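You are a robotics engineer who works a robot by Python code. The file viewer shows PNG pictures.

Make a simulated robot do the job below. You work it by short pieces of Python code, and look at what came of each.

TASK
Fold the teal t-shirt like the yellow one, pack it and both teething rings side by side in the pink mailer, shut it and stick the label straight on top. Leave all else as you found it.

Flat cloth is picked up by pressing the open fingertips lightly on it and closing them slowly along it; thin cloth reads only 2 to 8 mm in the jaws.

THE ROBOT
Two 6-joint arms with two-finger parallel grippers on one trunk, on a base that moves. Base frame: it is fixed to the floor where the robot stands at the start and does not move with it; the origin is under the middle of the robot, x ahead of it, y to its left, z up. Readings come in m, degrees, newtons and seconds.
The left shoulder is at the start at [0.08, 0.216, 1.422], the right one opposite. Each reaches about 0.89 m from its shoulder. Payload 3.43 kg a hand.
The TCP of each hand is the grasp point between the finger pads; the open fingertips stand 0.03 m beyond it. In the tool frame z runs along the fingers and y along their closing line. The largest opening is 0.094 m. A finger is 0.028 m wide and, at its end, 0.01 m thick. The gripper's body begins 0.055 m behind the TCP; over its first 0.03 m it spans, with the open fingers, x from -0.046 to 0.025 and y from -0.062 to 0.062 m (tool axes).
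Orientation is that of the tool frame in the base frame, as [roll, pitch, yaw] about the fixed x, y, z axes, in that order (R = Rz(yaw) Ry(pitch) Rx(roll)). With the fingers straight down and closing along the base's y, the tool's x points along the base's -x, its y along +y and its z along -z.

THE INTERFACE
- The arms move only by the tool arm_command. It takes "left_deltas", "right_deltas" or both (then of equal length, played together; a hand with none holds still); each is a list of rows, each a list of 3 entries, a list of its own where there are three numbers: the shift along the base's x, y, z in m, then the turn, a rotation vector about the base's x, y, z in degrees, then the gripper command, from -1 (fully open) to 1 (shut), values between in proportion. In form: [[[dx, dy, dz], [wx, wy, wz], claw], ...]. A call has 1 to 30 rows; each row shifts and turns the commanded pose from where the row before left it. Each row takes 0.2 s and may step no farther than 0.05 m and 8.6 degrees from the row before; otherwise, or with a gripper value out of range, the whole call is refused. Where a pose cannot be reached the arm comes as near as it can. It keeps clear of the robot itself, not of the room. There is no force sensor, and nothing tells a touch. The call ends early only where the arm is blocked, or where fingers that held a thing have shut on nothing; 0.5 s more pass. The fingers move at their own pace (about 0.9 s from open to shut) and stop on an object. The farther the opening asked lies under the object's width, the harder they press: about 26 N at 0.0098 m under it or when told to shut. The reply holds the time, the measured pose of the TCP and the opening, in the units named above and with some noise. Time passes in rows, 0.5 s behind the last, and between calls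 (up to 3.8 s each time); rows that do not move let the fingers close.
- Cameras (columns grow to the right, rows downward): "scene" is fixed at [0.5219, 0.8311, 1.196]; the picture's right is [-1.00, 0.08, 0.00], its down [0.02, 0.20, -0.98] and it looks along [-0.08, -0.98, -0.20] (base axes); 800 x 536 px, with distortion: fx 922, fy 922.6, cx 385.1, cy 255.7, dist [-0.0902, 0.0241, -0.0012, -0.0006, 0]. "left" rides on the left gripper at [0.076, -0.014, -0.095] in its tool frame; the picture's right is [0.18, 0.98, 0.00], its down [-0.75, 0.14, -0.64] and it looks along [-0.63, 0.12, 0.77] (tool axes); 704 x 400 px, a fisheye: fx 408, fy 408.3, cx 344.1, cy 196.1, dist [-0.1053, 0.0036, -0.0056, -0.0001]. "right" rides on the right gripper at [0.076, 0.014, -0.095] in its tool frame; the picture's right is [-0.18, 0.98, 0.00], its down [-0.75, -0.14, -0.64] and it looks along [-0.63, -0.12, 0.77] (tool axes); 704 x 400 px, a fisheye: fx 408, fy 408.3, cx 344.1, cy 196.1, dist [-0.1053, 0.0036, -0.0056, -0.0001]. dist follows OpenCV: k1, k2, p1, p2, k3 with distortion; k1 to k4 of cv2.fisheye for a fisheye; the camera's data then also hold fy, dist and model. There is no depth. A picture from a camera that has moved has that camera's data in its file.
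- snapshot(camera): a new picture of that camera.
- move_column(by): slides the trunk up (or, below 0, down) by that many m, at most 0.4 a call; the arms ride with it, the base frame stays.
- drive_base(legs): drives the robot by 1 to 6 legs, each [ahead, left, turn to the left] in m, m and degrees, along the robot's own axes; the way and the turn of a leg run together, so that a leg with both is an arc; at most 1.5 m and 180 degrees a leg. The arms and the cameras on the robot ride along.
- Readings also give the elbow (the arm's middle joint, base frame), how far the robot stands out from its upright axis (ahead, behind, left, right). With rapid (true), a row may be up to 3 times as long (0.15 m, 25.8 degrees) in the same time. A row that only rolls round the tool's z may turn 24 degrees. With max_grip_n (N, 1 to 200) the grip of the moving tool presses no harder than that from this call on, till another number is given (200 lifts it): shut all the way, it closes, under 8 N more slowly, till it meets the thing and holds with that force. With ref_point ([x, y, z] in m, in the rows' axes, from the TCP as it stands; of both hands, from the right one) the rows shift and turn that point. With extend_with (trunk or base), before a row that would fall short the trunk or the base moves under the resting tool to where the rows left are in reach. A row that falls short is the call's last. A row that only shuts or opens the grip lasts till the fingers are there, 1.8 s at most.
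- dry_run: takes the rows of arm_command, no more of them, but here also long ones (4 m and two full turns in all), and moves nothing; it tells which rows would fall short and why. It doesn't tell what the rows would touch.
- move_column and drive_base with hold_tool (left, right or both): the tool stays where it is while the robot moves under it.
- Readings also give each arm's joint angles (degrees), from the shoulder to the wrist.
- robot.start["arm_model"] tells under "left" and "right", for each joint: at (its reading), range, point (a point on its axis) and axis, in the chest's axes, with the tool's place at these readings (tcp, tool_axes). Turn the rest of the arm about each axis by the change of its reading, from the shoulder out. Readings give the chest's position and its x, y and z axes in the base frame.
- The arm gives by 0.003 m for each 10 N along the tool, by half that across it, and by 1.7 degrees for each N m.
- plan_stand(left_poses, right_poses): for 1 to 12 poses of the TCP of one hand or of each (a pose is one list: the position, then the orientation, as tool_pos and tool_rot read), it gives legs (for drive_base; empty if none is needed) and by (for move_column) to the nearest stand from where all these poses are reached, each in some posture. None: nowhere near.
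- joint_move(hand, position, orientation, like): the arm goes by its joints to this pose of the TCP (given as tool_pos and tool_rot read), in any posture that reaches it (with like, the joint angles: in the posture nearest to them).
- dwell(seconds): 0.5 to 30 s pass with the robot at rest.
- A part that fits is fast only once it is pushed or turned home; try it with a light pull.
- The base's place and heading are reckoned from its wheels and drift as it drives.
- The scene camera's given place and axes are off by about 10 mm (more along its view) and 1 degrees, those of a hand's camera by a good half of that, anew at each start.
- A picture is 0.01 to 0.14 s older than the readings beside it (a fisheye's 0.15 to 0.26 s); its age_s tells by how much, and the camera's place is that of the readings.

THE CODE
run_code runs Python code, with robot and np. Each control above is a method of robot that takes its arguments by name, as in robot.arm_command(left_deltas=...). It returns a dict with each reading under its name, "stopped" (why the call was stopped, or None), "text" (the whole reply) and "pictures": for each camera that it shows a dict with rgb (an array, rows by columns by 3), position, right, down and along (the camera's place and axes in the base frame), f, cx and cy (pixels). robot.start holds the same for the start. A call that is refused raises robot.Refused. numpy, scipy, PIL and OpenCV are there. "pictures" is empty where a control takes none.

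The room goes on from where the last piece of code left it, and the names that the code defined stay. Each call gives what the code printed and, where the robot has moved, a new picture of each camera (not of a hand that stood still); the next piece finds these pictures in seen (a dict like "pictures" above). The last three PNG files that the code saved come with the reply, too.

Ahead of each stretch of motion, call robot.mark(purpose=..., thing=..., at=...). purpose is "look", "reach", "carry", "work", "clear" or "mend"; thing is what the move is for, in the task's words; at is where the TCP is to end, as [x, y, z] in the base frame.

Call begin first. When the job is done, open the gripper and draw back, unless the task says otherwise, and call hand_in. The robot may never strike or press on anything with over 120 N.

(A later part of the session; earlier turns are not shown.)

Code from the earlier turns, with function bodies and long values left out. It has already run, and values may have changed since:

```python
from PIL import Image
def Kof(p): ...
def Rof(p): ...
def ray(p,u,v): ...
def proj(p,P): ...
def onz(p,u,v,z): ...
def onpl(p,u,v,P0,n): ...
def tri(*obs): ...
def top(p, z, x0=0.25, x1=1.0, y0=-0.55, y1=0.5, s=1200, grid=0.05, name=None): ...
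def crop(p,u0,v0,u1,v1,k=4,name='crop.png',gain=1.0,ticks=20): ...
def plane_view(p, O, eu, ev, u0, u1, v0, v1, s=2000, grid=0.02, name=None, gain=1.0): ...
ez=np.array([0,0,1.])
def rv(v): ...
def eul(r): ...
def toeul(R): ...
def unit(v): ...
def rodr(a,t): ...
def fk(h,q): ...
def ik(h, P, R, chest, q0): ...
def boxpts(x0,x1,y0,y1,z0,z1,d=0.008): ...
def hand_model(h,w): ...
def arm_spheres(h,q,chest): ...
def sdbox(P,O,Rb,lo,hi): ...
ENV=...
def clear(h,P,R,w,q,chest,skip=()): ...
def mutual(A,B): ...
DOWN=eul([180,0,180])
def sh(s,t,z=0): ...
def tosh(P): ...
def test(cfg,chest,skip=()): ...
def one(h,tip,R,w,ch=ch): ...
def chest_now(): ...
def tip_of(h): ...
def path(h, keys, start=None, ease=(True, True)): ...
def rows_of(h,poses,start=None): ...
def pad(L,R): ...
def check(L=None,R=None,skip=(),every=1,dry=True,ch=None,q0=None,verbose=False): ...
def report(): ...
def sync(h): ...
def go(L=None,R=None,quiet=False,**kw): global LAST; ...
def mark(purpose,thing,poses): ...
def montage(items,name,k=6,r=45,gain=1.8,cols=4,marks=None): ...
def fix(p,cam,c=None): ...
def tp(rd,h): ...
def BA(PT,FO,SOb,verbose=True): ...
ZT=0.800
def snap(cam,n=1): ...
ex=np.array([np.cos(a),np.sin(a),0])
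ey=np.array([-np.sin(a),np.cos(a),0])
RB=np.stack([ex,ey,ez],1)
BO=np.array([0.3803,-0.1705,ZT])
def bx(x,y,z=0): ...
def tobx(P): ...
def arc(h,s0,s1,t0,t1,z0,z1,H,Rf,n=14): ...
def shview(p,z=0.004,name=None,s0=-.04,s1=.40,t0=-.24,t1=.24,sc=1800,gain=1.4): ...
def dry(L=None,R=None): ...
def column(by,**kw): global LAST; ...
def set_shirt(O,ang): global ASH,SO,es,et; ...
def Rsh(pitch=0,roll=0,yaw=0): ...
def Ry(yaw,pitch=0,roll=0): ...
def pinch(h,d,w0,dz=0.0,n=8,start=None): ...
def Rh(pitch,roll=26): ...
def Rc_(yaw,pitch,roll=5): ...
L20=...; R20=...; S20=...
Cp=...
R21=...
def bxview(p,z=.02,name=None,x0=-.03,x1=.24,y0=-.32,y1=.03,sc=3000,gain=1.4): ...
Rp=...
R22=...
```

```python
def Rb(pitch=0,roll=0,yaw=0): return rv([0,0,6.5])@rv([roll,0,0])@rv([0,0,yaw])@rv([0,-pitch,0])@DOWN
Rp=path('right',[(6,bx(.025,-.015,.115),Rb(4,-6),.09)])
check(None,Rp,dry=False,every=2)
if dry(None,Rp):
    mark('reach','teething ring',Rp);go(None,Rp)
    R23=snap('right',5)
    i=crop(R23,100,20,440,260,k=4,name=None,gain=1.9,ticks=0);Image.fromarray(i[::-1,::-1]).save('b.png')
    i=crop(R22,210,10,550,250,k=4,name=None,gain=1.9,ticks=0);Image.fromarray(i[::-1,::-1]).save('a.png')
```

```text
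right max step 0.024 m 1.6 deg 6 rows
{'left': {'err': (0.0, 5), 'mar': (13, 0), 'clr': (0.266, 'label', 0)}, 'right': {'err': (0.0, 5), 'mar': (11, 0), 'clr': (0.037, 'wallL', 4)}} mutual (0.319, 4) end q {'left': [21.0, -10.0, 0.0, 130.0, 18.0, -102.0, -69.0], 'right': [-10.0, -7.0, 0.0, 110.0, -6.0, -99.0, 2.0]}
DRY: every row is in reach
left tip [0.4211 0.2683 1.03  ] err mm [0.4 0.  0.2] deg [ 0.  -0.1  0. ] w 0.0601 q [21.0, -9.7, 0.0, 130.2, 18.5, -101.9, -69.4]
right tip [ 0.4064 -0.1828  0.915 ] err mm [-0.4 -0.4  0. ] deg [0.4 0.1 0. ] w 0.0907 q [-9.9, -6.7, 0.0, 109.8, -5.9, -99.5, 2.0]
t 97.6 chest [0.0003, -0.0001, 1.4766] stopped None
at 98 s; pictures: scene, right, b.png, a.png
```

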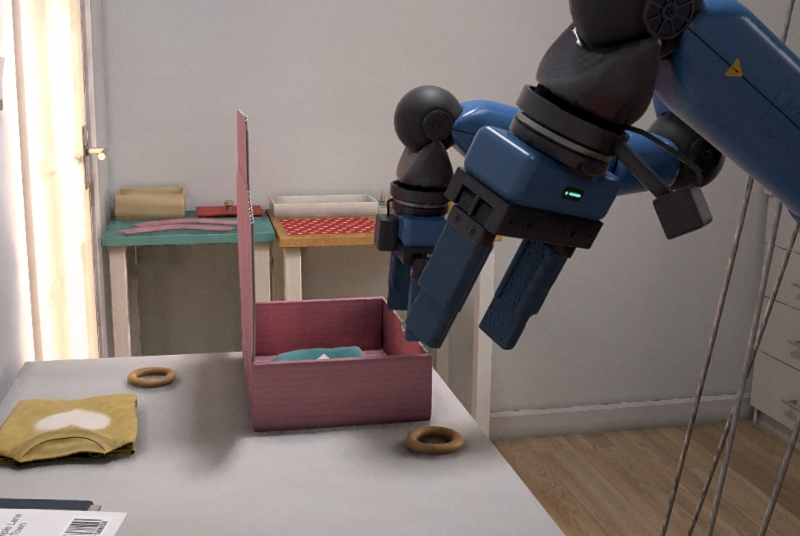

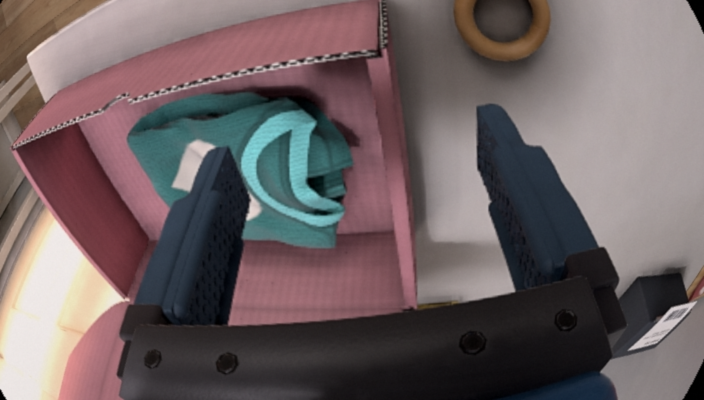

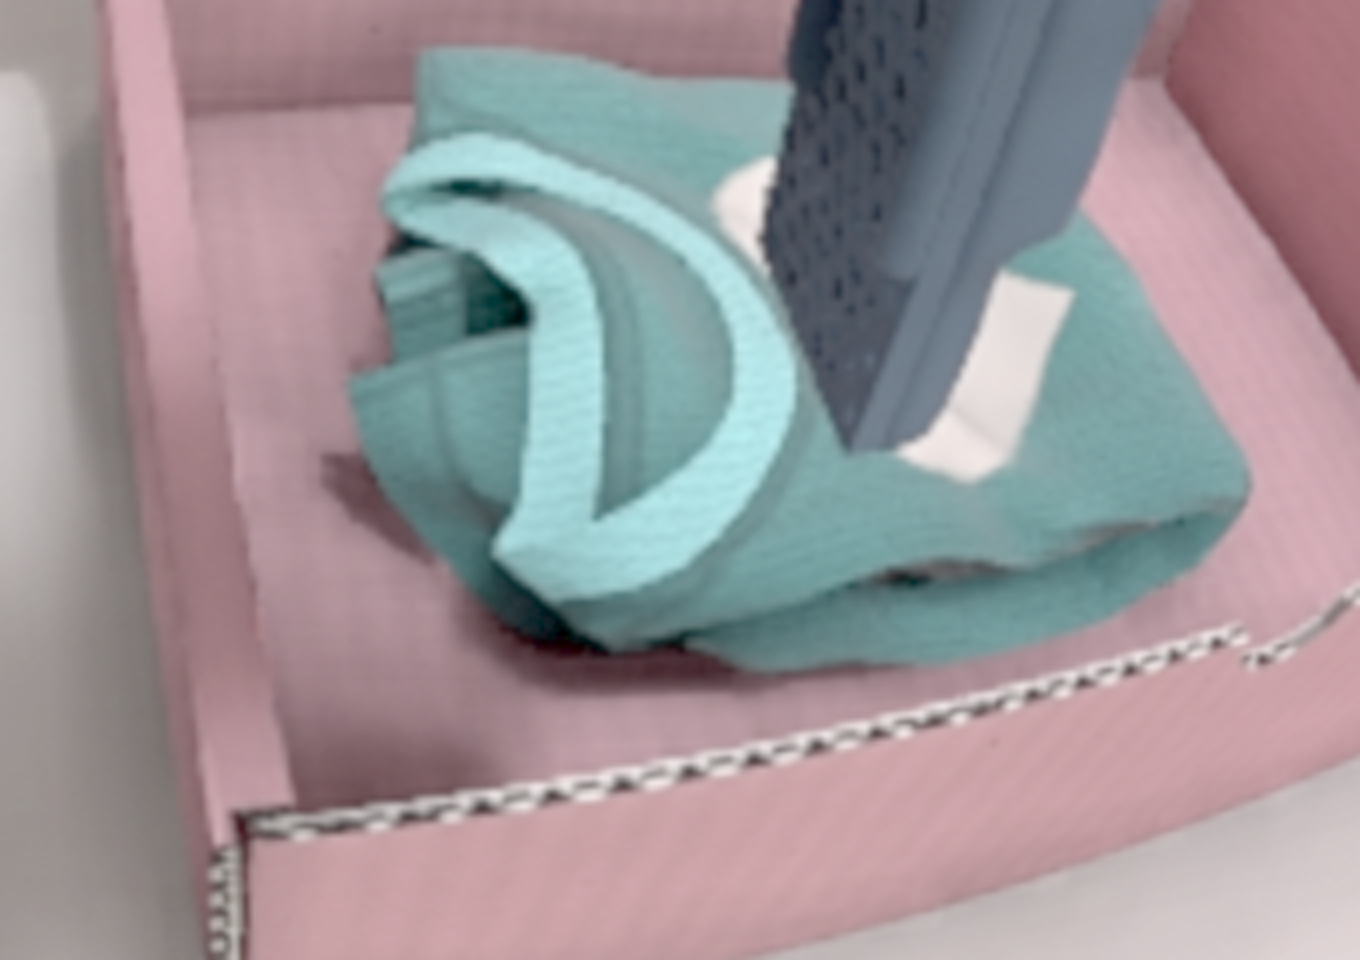

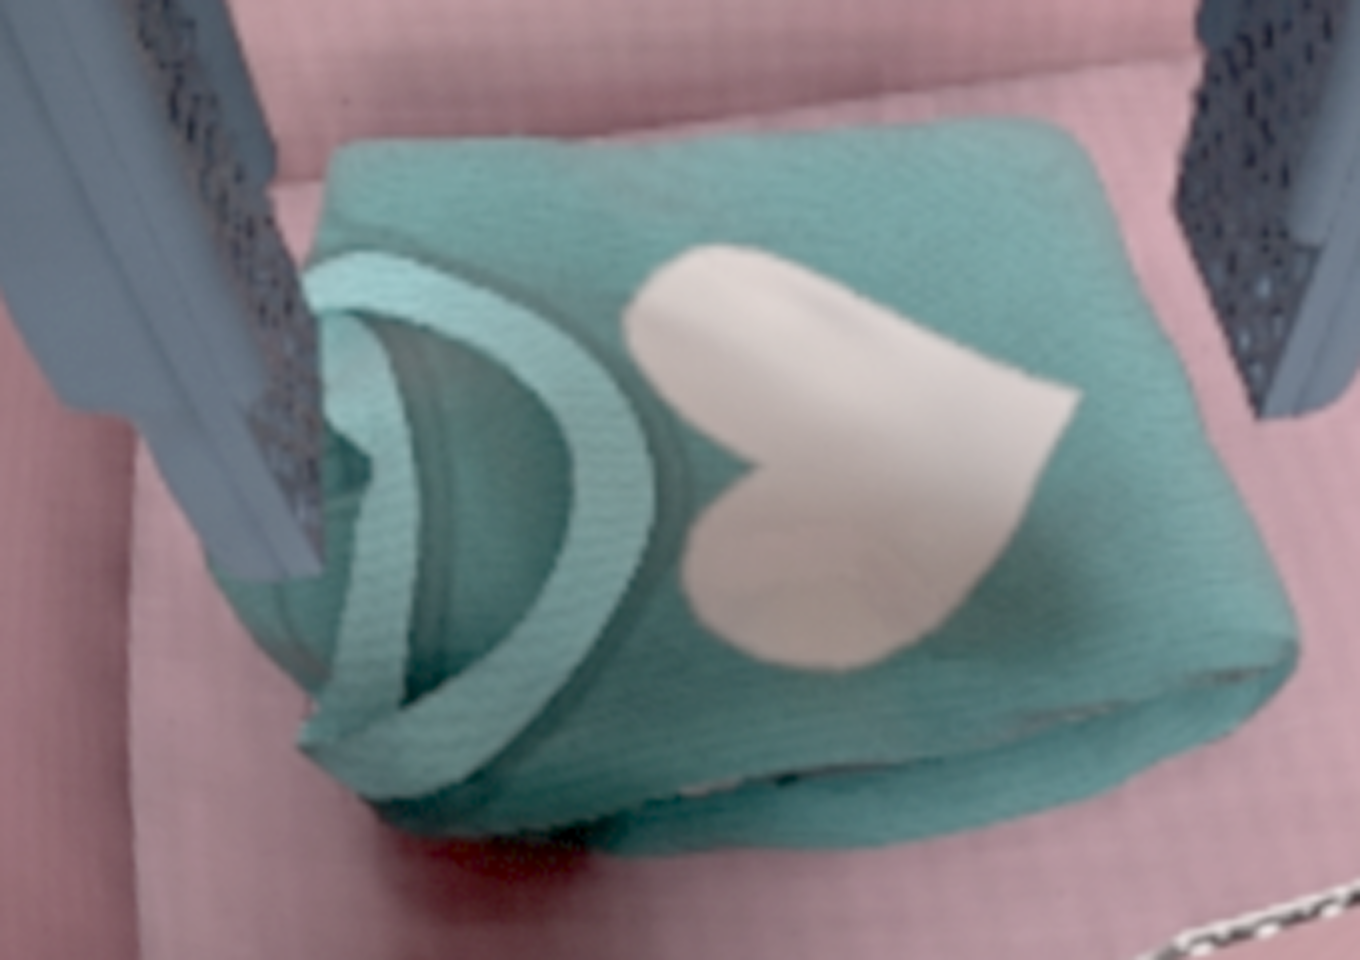

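```python
def inv(u0,v0,u1,v1,k):
    return lambda x,y:(u1-(x+.5)/k-.5,v1-(y+.5)/k-.5)
f23=inv(100,20,440,260,4);f22=inv(210,10,550,250,4)
for n,a_,b_ in(('neck front',(493,548),(298,745)),('heart tip',(1075,292),(1082,394)),('shoulder back',(420,50),(335,148)),('fold front corner',(1250,485),(1298,650)),('shoulder front',(612,648),(392,828)),('lower side kink',(690,650),(605,850)),('front collar',(797,385),(655,480)),('back collar kink',(525,290),(370,455))):
    X_,e=tri((R23,*f23(*a_)),(R22,*f22(*b_)));print(n,tobx(X_),e)
print('flap tip',tobx(tri((R23,*f23(350,380)),(R21,612,82))[0]),tri((R23,*f23(350,380)),(R21,612,82))[1],'flap2',tobx(tri((R23,*f23(375,272)),(R21,597,118))[0]))
print('hem line on floor',[tobx(onz(R23,*f23(*q),ZT+.006)) for q in((440,555),(500,630),(560,655))])
R21b=R21;i=crop(R21,400,0,704,280,k=4,name=None,gain=1.9,ticks=0);Image.fromarray(i[::-1,::-1]).save('a.png')
bxview(R23,z=.01,name='b.png',sc=4500,x0=0,x1=.24,y0=-.23,y1=0,gain=1.9);
```

```text
neck front [ 0.0563 -0.0486  0.0411] [0.001, 0.001]
heart tip [ 0.0975 -0.1741  0.0367] [0.0004, 0.0004]
shoulder back [ 0.163  -0.0584  0.047 ] [0.0003, 0.0003]
fold front corner [ 0.0493 -0.1957  0.0316] [0.0015, 0.0015]
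shoulder front [ 0.0409 -0.0619  0.0387] [0.0012, 0.0012]
lower side kink [ 0.0491 -0.0868  0.0085] [0.0041, 0.0041]
front collar [ 0.0884 -0.1072  0.0382] [0.0044, 0.0044]
back collar kink [ 0.1007 -0.0633  0.0463] [0.0009, 0.0009]
flap tip [ 0.099  -0.0355  0.0315] [0.0002, 0.0002] flap2 [ 0.1197 -0.0434  0.0322]
hem line on floor [array([ 0.0799, -0.0494,  0.006 ]), array([ 0.0638, -0.0562,  0.006 ]), array([ 0.0575, -0.0649,  0.006 ])]
at 98 s; pictures: a.png, b.png
```

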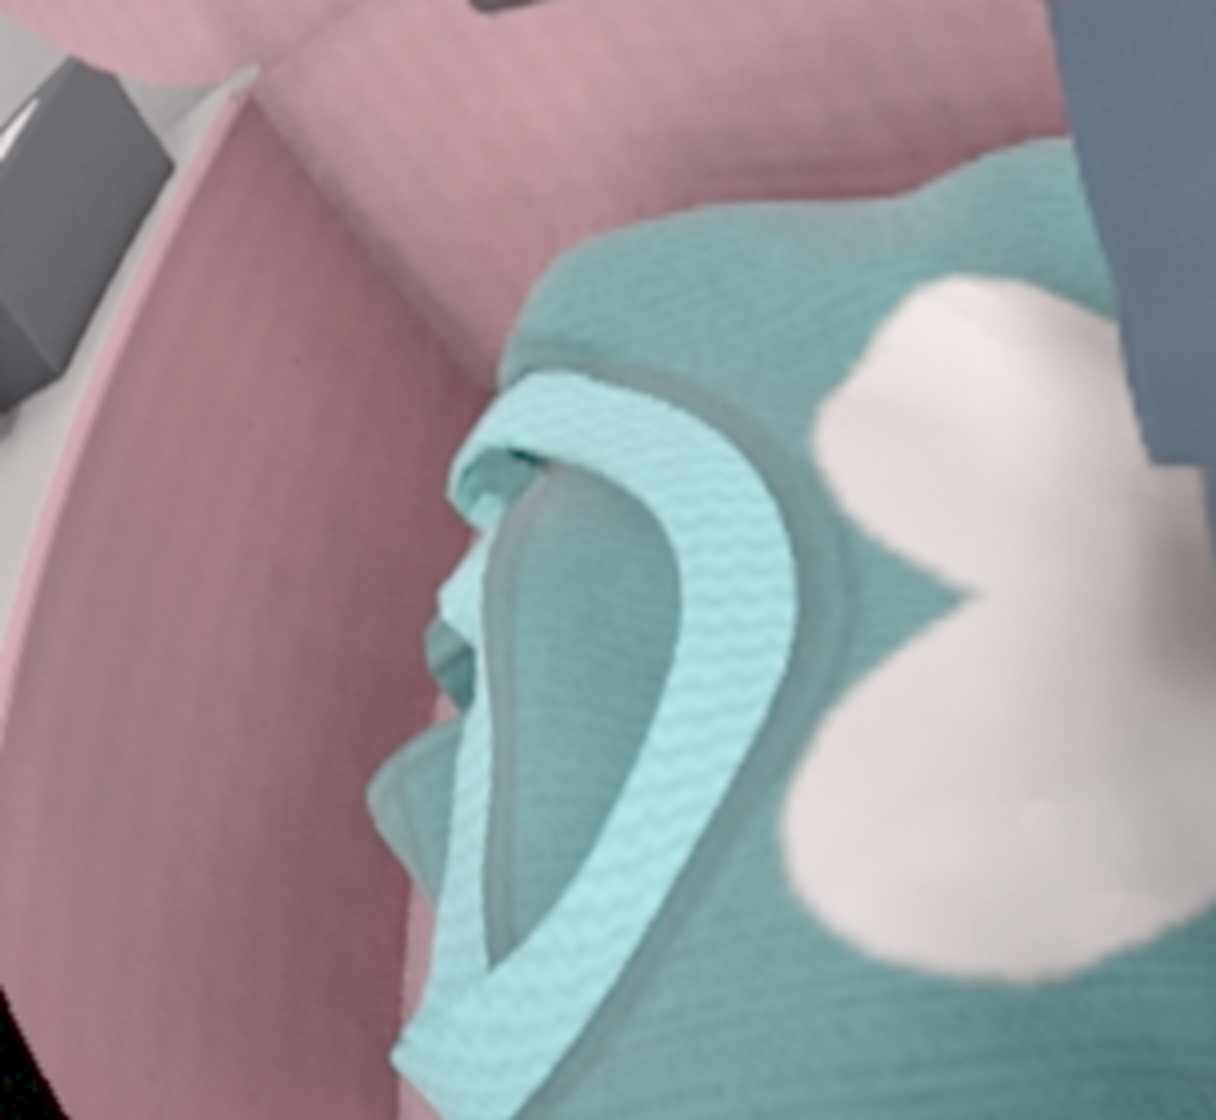

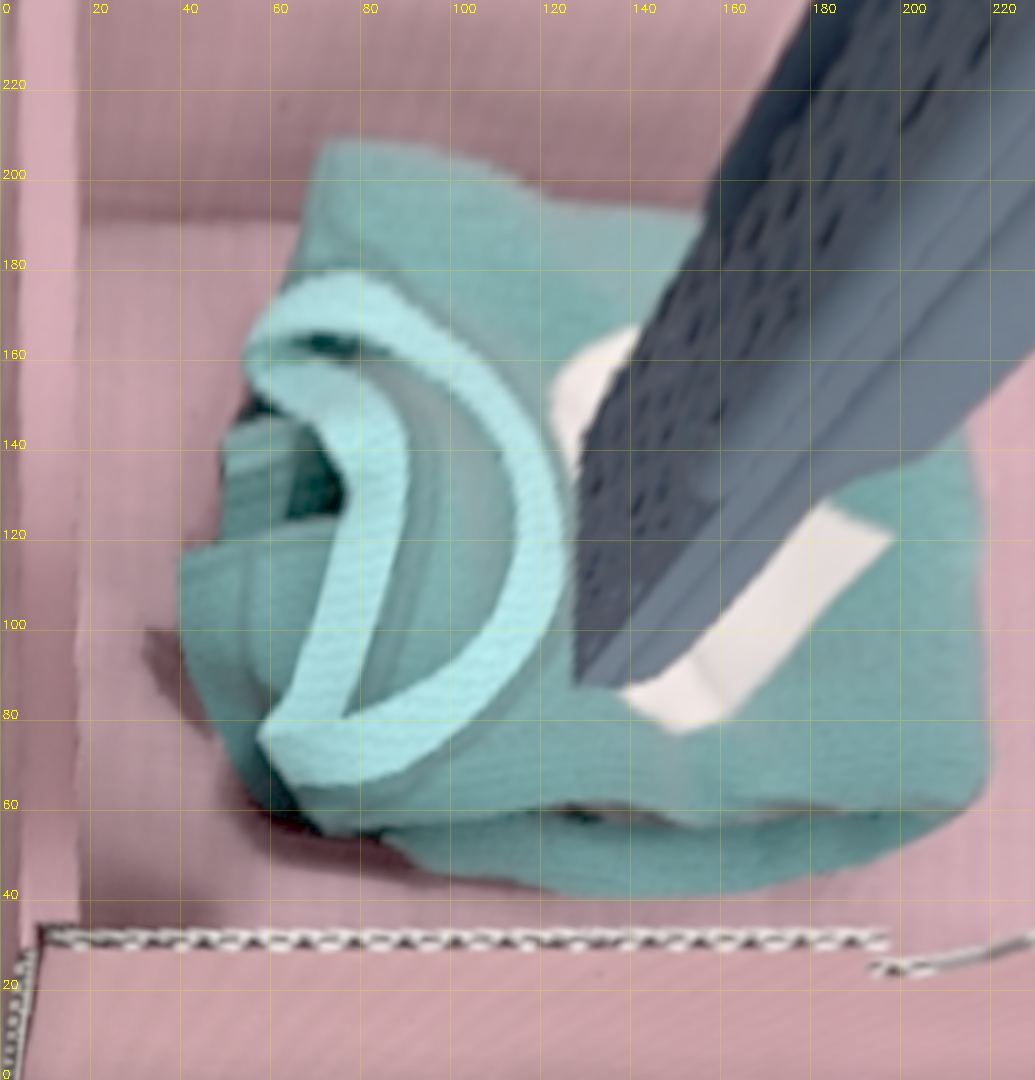

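```python
Rp=path('right',[(7,bx(.095,-.15,.10),Rb(3,0),.02),(11,bx(.102,-.170,.04),None,.014),(14,bx(.102,-.171,.016),None,.014),(15,bx(.102,-.172,.016),None,.014),(24,bx(.102,-.232,.016),None,.014)])
check(None,Rp,dry=False,every=2)
if dry(None,Rp):
    mark('mend','teal t-shirt',Rp);go(None,Rp)
    R24=snap('right',4)
    i=crop(R24,300,0,704,280,k=3,name=None,gain=1.9,ticks=0);Image.fromarray(i[::-1,::-1]).save('a.png')
```

```text
right max step 0.029 m 1.2 deg 24 rows
{'left': {'err': (0.0, 23), 'mar': (13, 0), 'clr': (0.266, 'label', 0)}, 'right': {'err': (0.0, 23), 'mar': (16, 0), 'clr': (0.021, 'wallR', 22)}} mutual (0.319, 0) end q {'left': [21.0, -10.0, 0.0, 130.0, 19.0, -102.0, -69.0], 'right': [23.0, 18.0, 0.0, 62.0, 2.0, -77.0, -30.0]}
DRY: every row is in reach
left tip [0.421  0.2684 1.03  ] err mm [0.3 0.1 0.2] deg [ 0.  -0.1  0. ] w 0.0601 q [21.0, -9.7, 0.0, 130.2, 18.6, -101.9, -69.4]
right tip [ 0.5076 -0.3893  0.8169] err mm [-0.  -0.1  0.9] deg [0.4 0.4 0.3] w 0.0139 q [23.0, 17.9, 0.0, 62.2, 1.7, -78.0, -30.1]
t 102.7 chest [0.0002, 0.0, 1.4766] stopped None
at 103 s; pictures: scene, right, a.png
```

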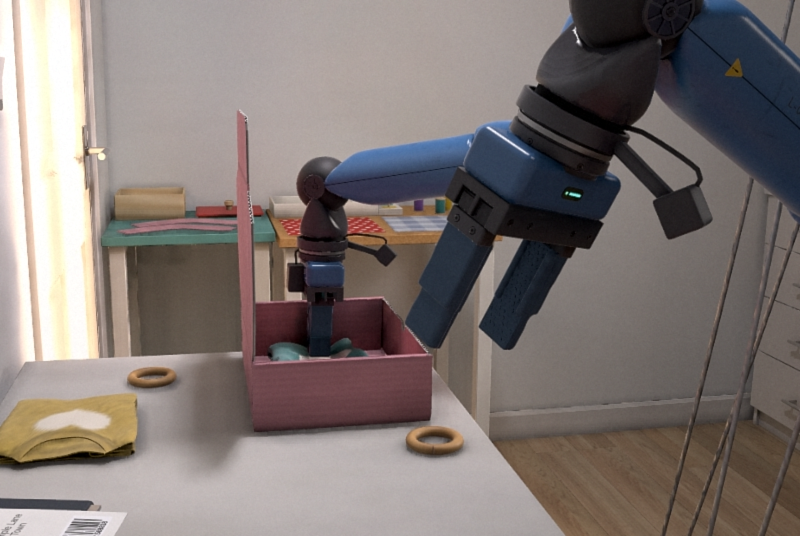

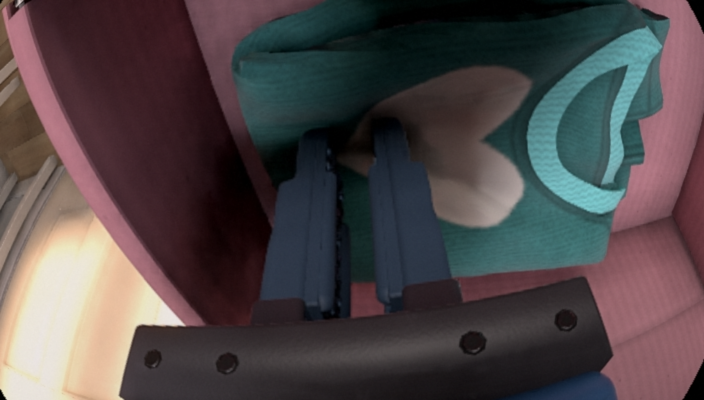

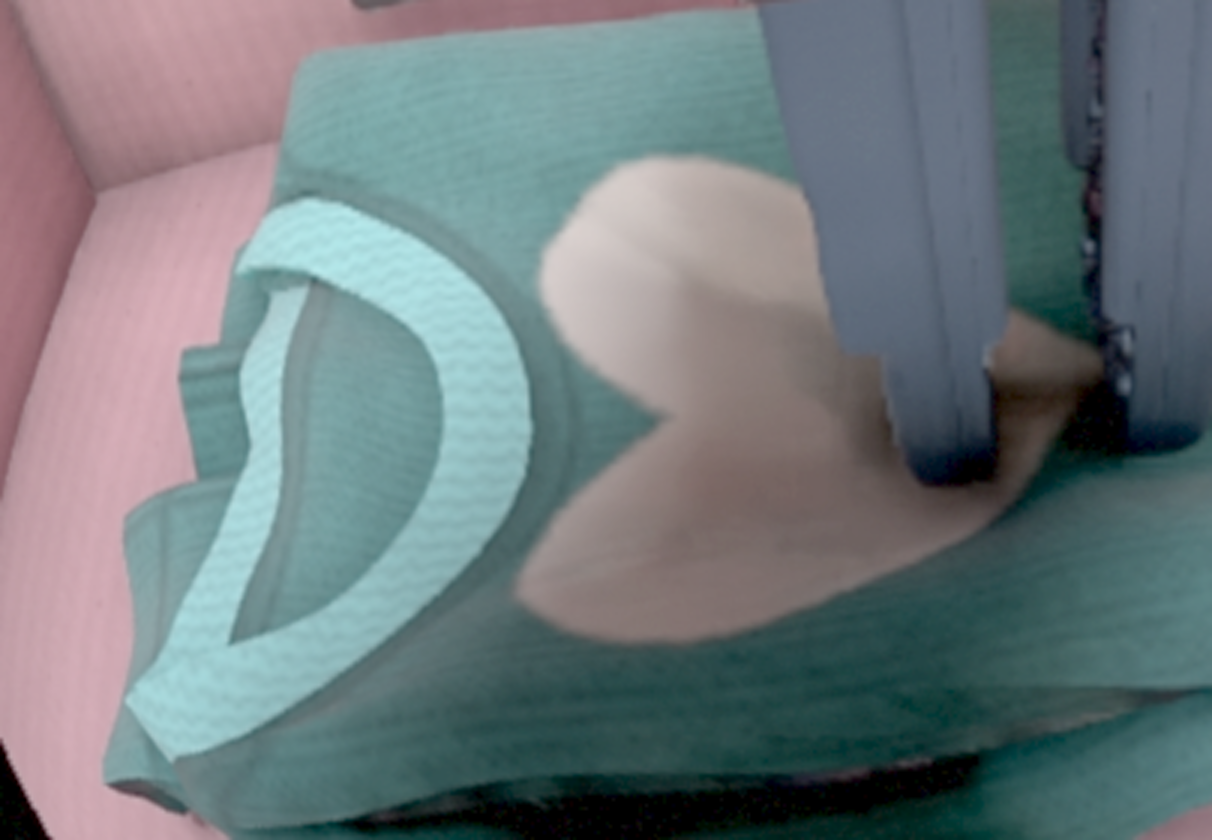

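```python
Rp=path('right',[(3,bx(.102,-.225,.05),None,.014),(9,bx(.098,-.10,.085),Rb(0,-6),.014)])
check(None,Rp,dry=False,every=2)
if dry(None,Rp):
    mark('reach','teal t-shirt',Rp);go(None,Rp)
    R25=snap('right',4)
    i=crop(R25,60,0,500,280,k=3,name=None,gain=1.9,ticks=0);Image.fromarray(i[::-1,::-1]).save('a.png')
    bxview(R25,z=.015,name='b.png',sc=4000,x0=0,x1=.24,y0=-.29,y1=0,gain=1.7);
```

```text
right max step 0.029 m 1.5 deg 9 rows
{'left': {'err': (0.0, 8), 'mar': (13, 0), 'clr': (0.266, 'label', 0)}, 'right': {'err': (0.0, 8), 'mar': (20, 8), 'clr': (0.026, 'wallR', 0)}} mutual (0.327, 0) end q {'left': [21.0, -10.0, 0.0, 130.0, 19.0, -102.0, -69.0], 'right': [3.0, 8.0, 0.0, 88.0, -6.0, -95.0, -10.0]}
DRY: every row is in reach
left tip [0.4209 0.2683 1.03  ] err mm [0.3 0.1 0.2] deg [0. 0. 0.] w 0.0601 q [21.0, -9.7, 0.0, 130.2, 18.5, -101.9, -69.4]
right tip [ 0.4886 -0.2583  0.8849] err mm [-0.3  0.3 -0. ] deg [0.3 0.1 0.2] w 0.0139 q [2.7, 8.0, 0.0, 88.0, -5.7, -95.1, -10.0]
t 105.1 chest [0.0002, 0.0001, 1.4766] stopped None
at 105 s; pictures: scene, right, a.png, b.png
```

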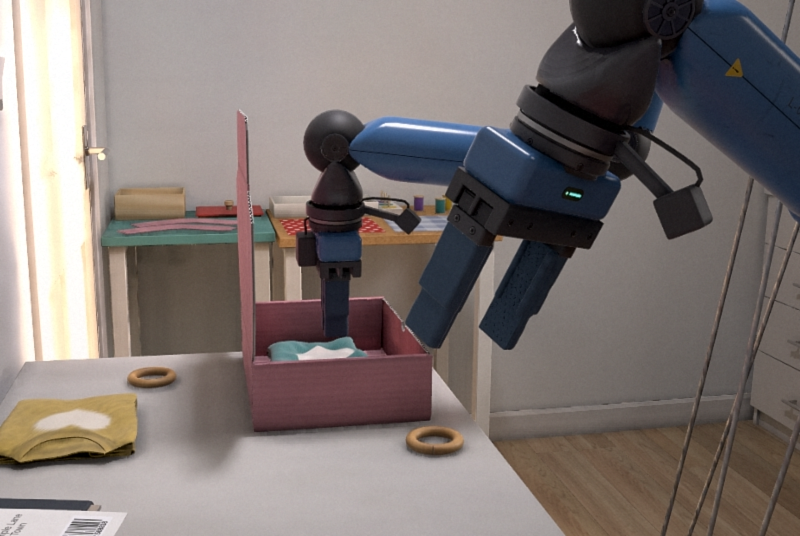

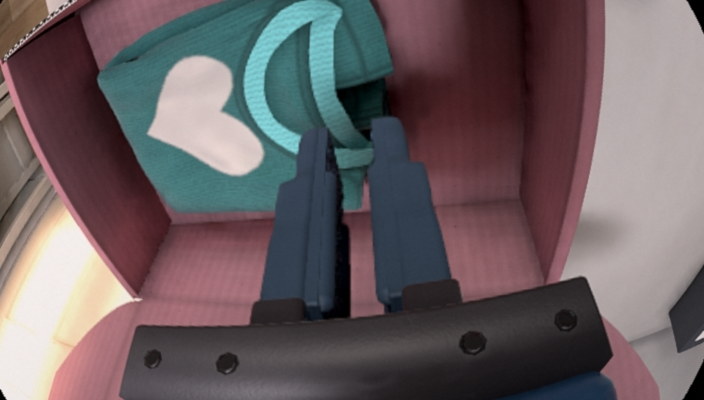

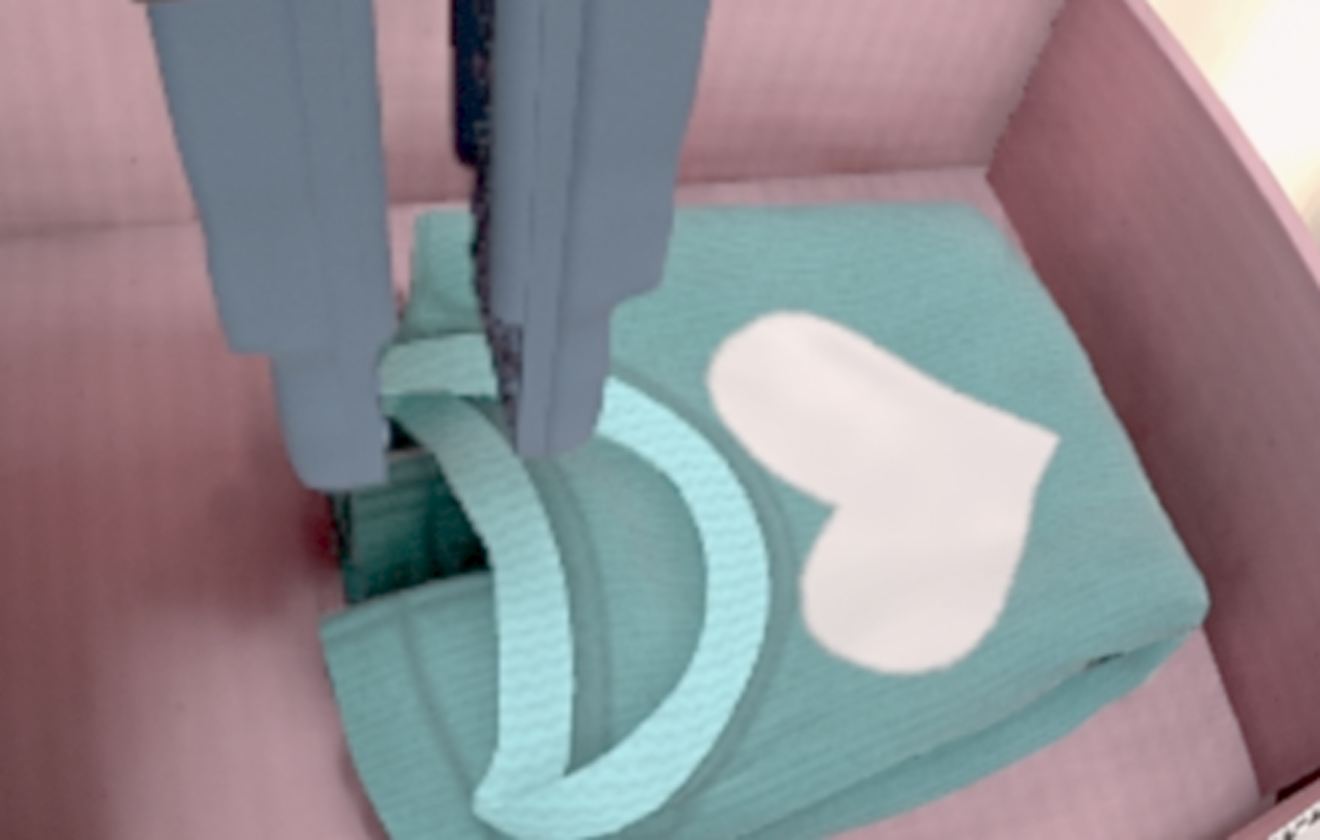

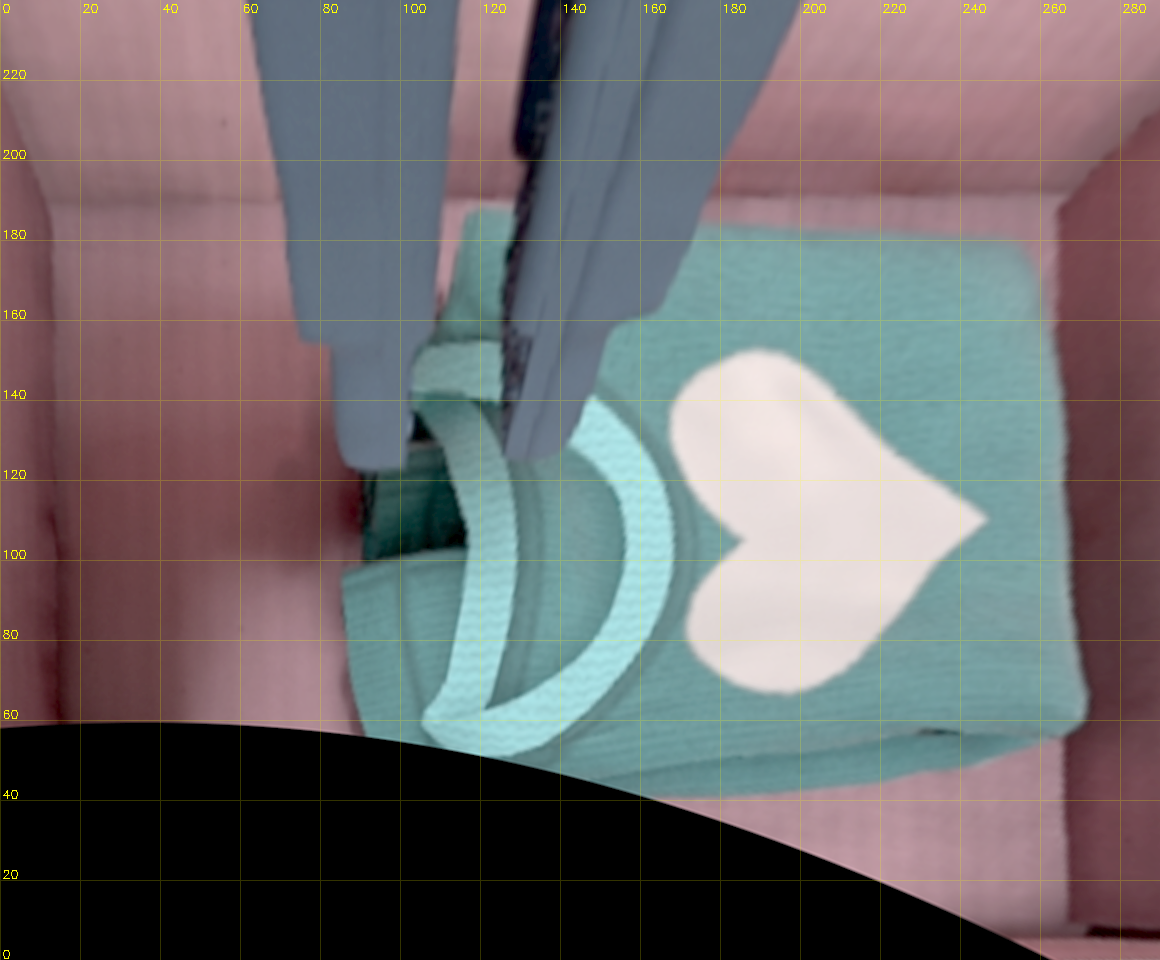

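```python
Rp=path('right',[(15,bx(.104,-.112,.07),Rb(0,0,-90),.085)])
check(None,Rp,dry=False,every=3)
if dry(None,Rp):
    mark('reach','teal t-shirt',Rp);go(None,Rp)
    R26=snap('right',4)
    i=crop(R26,120,0,600,280,k=3,name=None,gain=1.9,ticks=0);Image.fromarray(i[::-1,::-1]).save('a.png')
    bxview(R26,z=.015,name='b.png',sc=4000,x0=0,x1=.24,y0=-.29,y1=0,gain=1.7);
```

```text
right max step 0.002 m 8.1 deg 15 rows
{'left': {'err': (0.0, 14), 'mar': (13, 0), 'clr': (0.266, 'label', 0)}, 'right': {'err': (0.0, 14), 'mar': (20, 0), 'clr': (0.032, 'lid', 9)}} mutual (0.327, 0) end q {'left': [21.0, -10.0, 0.0, 130.0, 18.0, -102.0, -69.0], 'right': [7.0, 10.0, 0.0, 82.0, 0.0, -93.0, 76.0]}
DRY: every row is in reach
left tip [0.421  0.2683 1.03  ] err mm [0.3 0.  0.2] deg [ 0.  -0.1  0. ] w 0.0601 q [21.0, -9.7, 0.0, 130.2, 18.5, -101.9, -69.4]
right tip [ 0.4955 -0.2697  0.8701] err mm [-1.1  0.3  0.1] deg [ 0.1 -0.5  0.1] w 0.0844 q [7.5, 9.7, 0.0, 83.2, 0.1, -92.5, 76.0]
t 108.4 chest [0.0002, -0.0001, 1.4766] stopped None
at 108 s; pictures: scene, right, a.png, b.png
```

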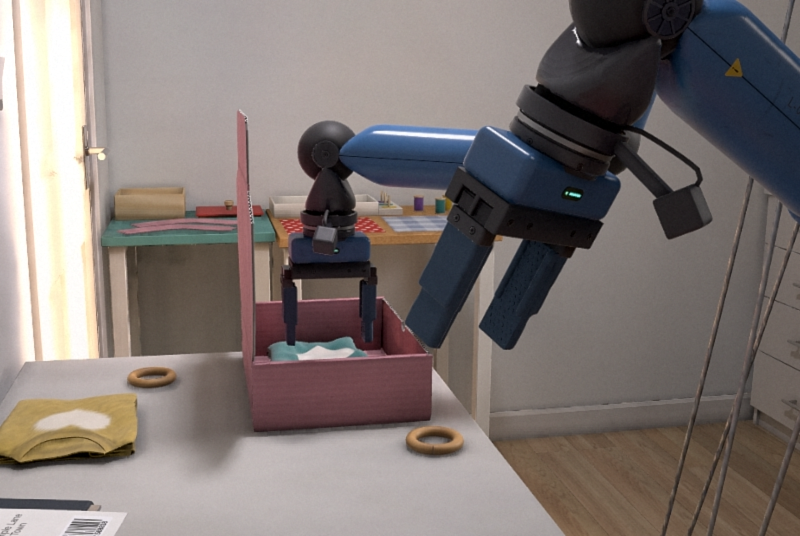

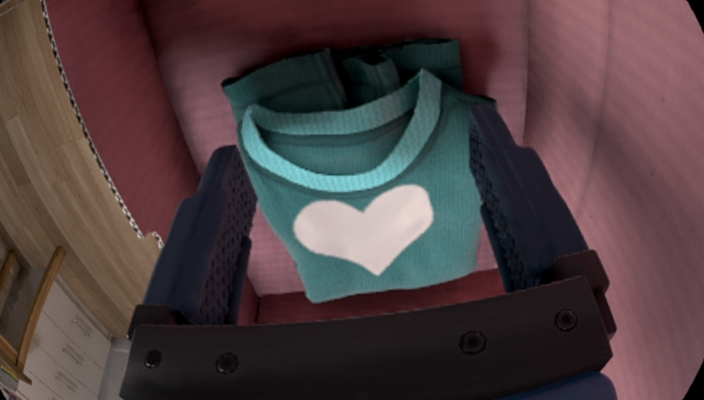

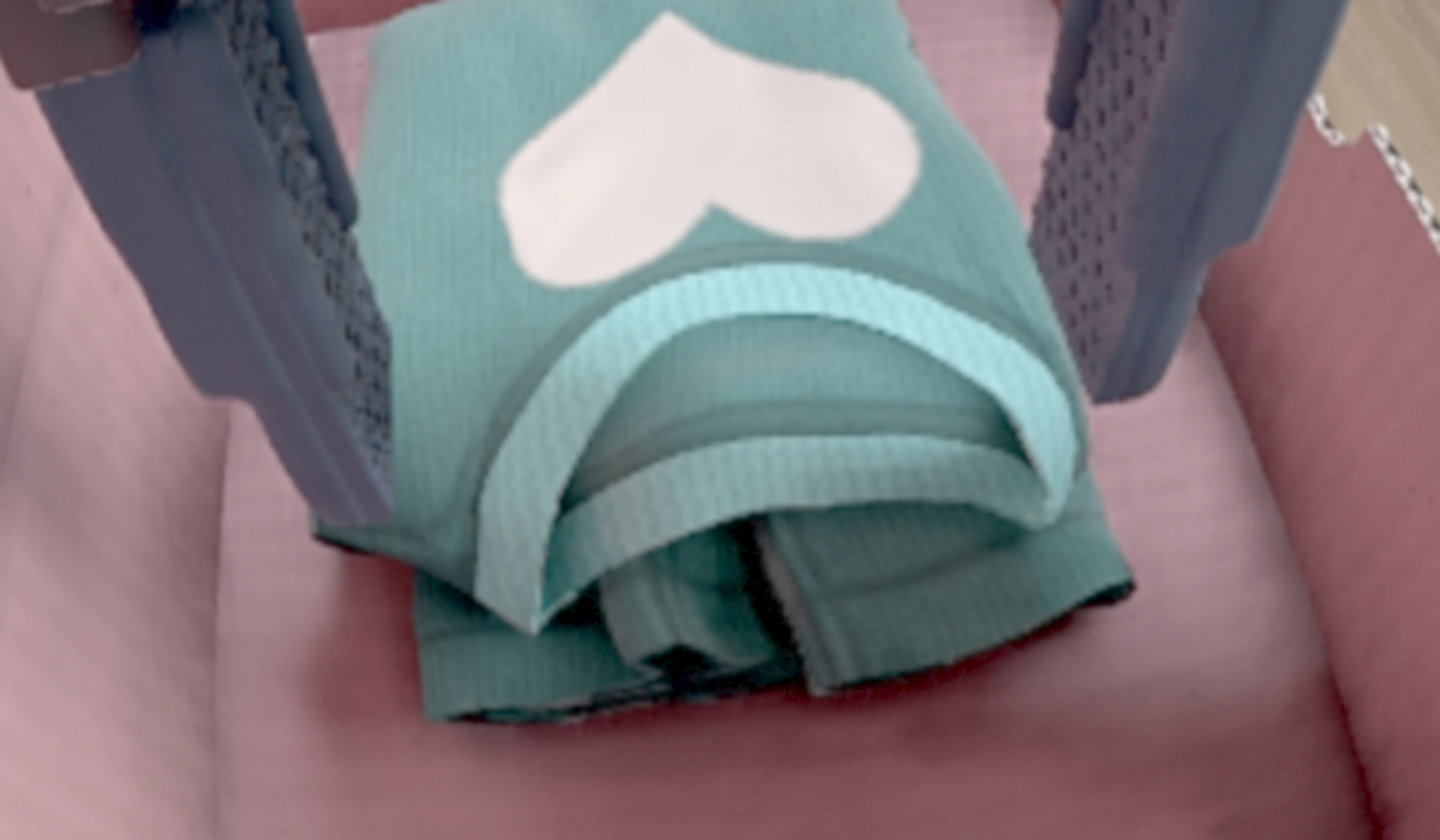

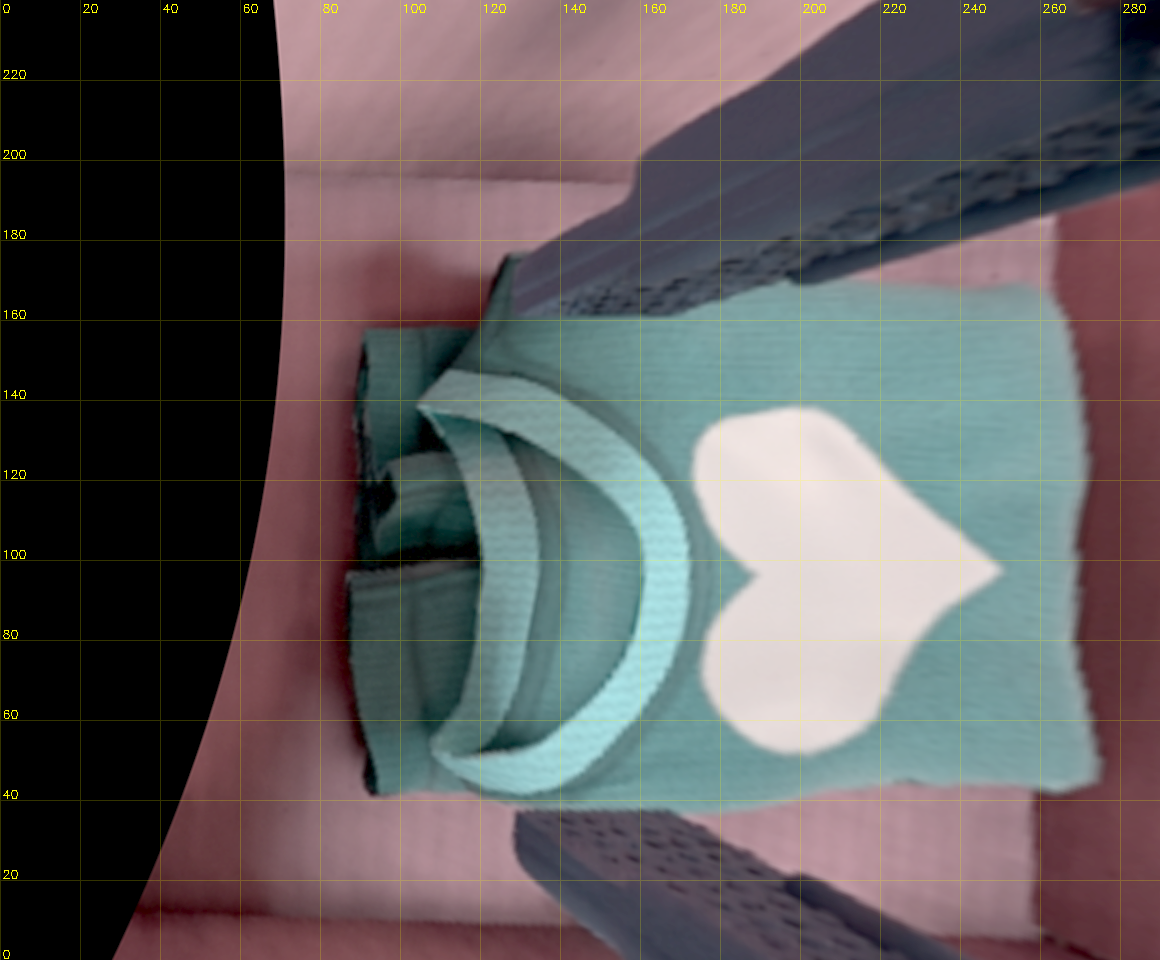

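```python
Rp=path('right',[(3,bx(.101,-.119,.04),None,.085),(6,bx(.101,-.119,.0145),None,.085),(7,bx(.101,-.118,.0145),None,.088),(17,bx(.104,-.052,.0145),None,.092)])
check(None,Rp,dry=False,every=3)
if dry(None,Rp):
    mark('carry','teal t-shirt',Rp);go(None,Rp)
    R27=snap('right',4)
    i=crop(R27,60,0,660,330,k=2,name=None,gain=1.9,ticks=0);Image.fromarray(i[::-1,::-1]).save('a.png')
    bxview(R27,z=.015,name='b.png',sc=4000,x0=0,x1=.24,y0=-.29,y1=0,gain=1.7);
```

```text
right max step 0.012 m 0.0 deg 17 rows
{'left': {'err': (0.0, 16), 'mar': (13, 0), 'clr': (0.266, 'label', 0)}, 'right': {'err': (0.0, 16), 'mar': (24, 0), 'clr': (0.027, 'wallL', 16)}} mutual (0.326, 15) end q {'left': [21.0, -10.0, 0.0, 130.0, 19.0, -102.0, -69.0], 'right': [-1.0, 10.0, 0.0, 73.0, 0.0, -83.0, 84.0]}
DRY: every row is in reach
left tip [0.4209 0.2683 1.03  ] err mm [0.3 0.1 0.2] deg [0. 0. 0.] w 0.0601 q [21.0, -9.7, 0.0, 130.2, 18.5, -101.9, -69.4]
right tip [ 0.4887 -0.2092  0.8145] err mm [-1.   1.2  0. ] deg [-0.1 -0.4  0.2] w 0.0905 q [-0.9, 9.5, 0.0, 73.5, -0.1, -82.6, 84.2]
t 112.2 chest [0.0002, 0.0001, 1.4766] stopped None
at 112 s; pictures: scene, right, a.png, b.png
```

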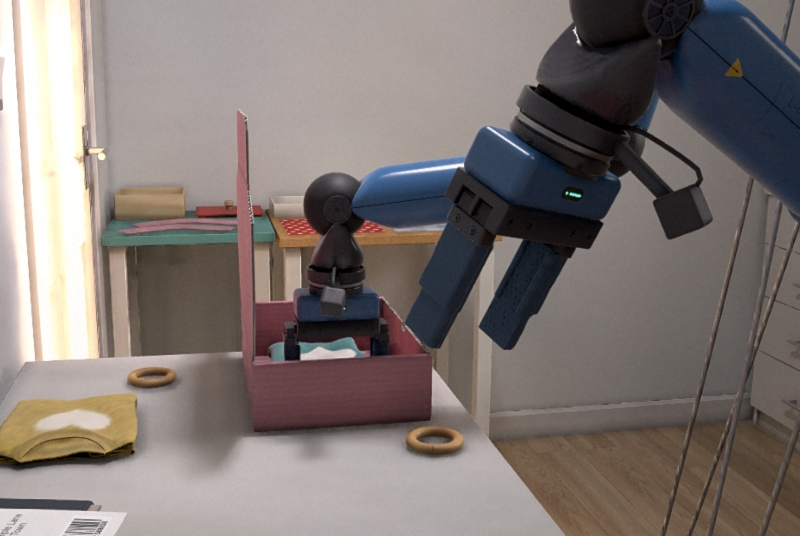

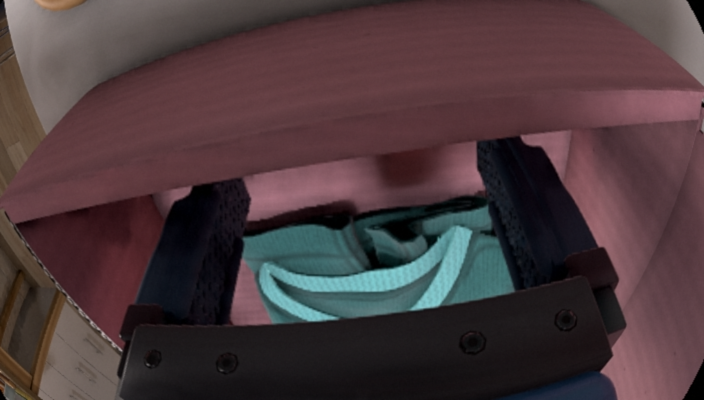

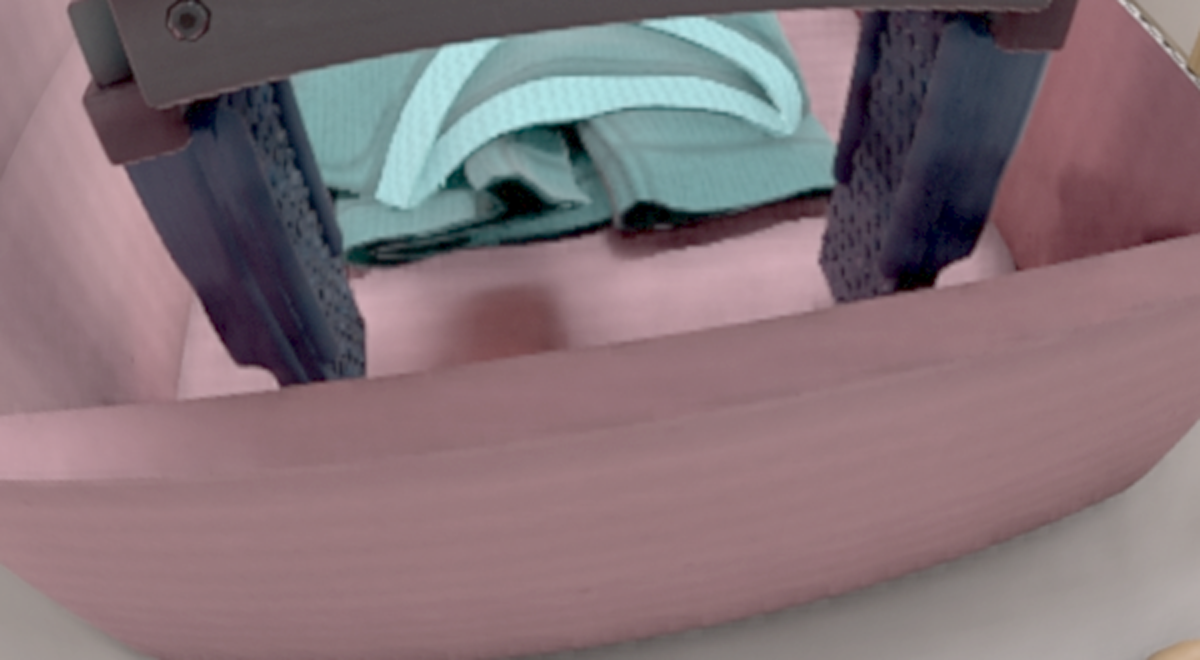

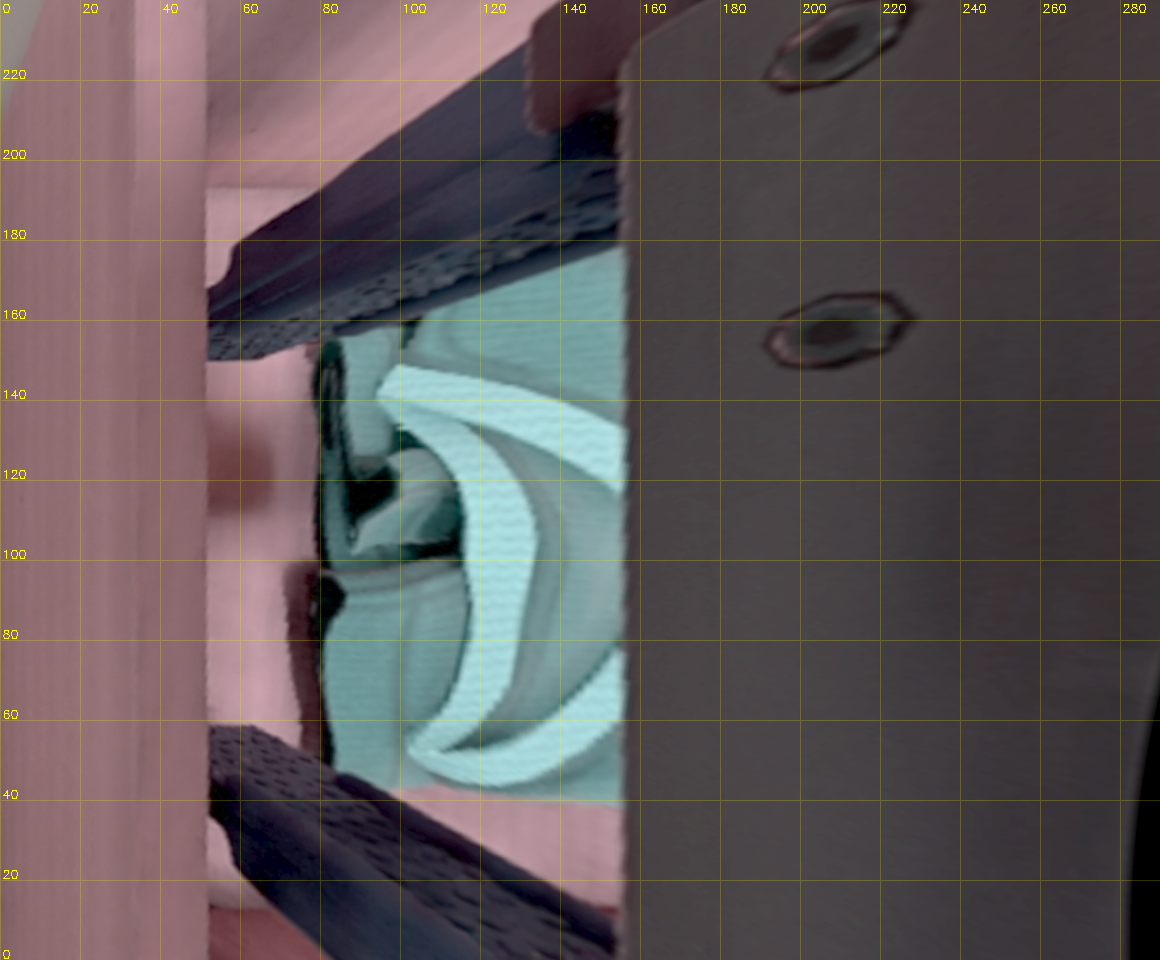

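```python
R27=snap('right',8)
i=crop(R27,230,180,510,325,k=5,name=None,gain=2.6,ticks=0);Image.fromarray(i[::-1,::-1]).save('a.png')
i=crop(R26,205,25,505,175,k=5,name=None,gain=2.6,ticks=0);Image.fromarray(i[::-1,::-1]).save('b.png')
```

```text
at 112 s; pictures: a.png, b.png
```

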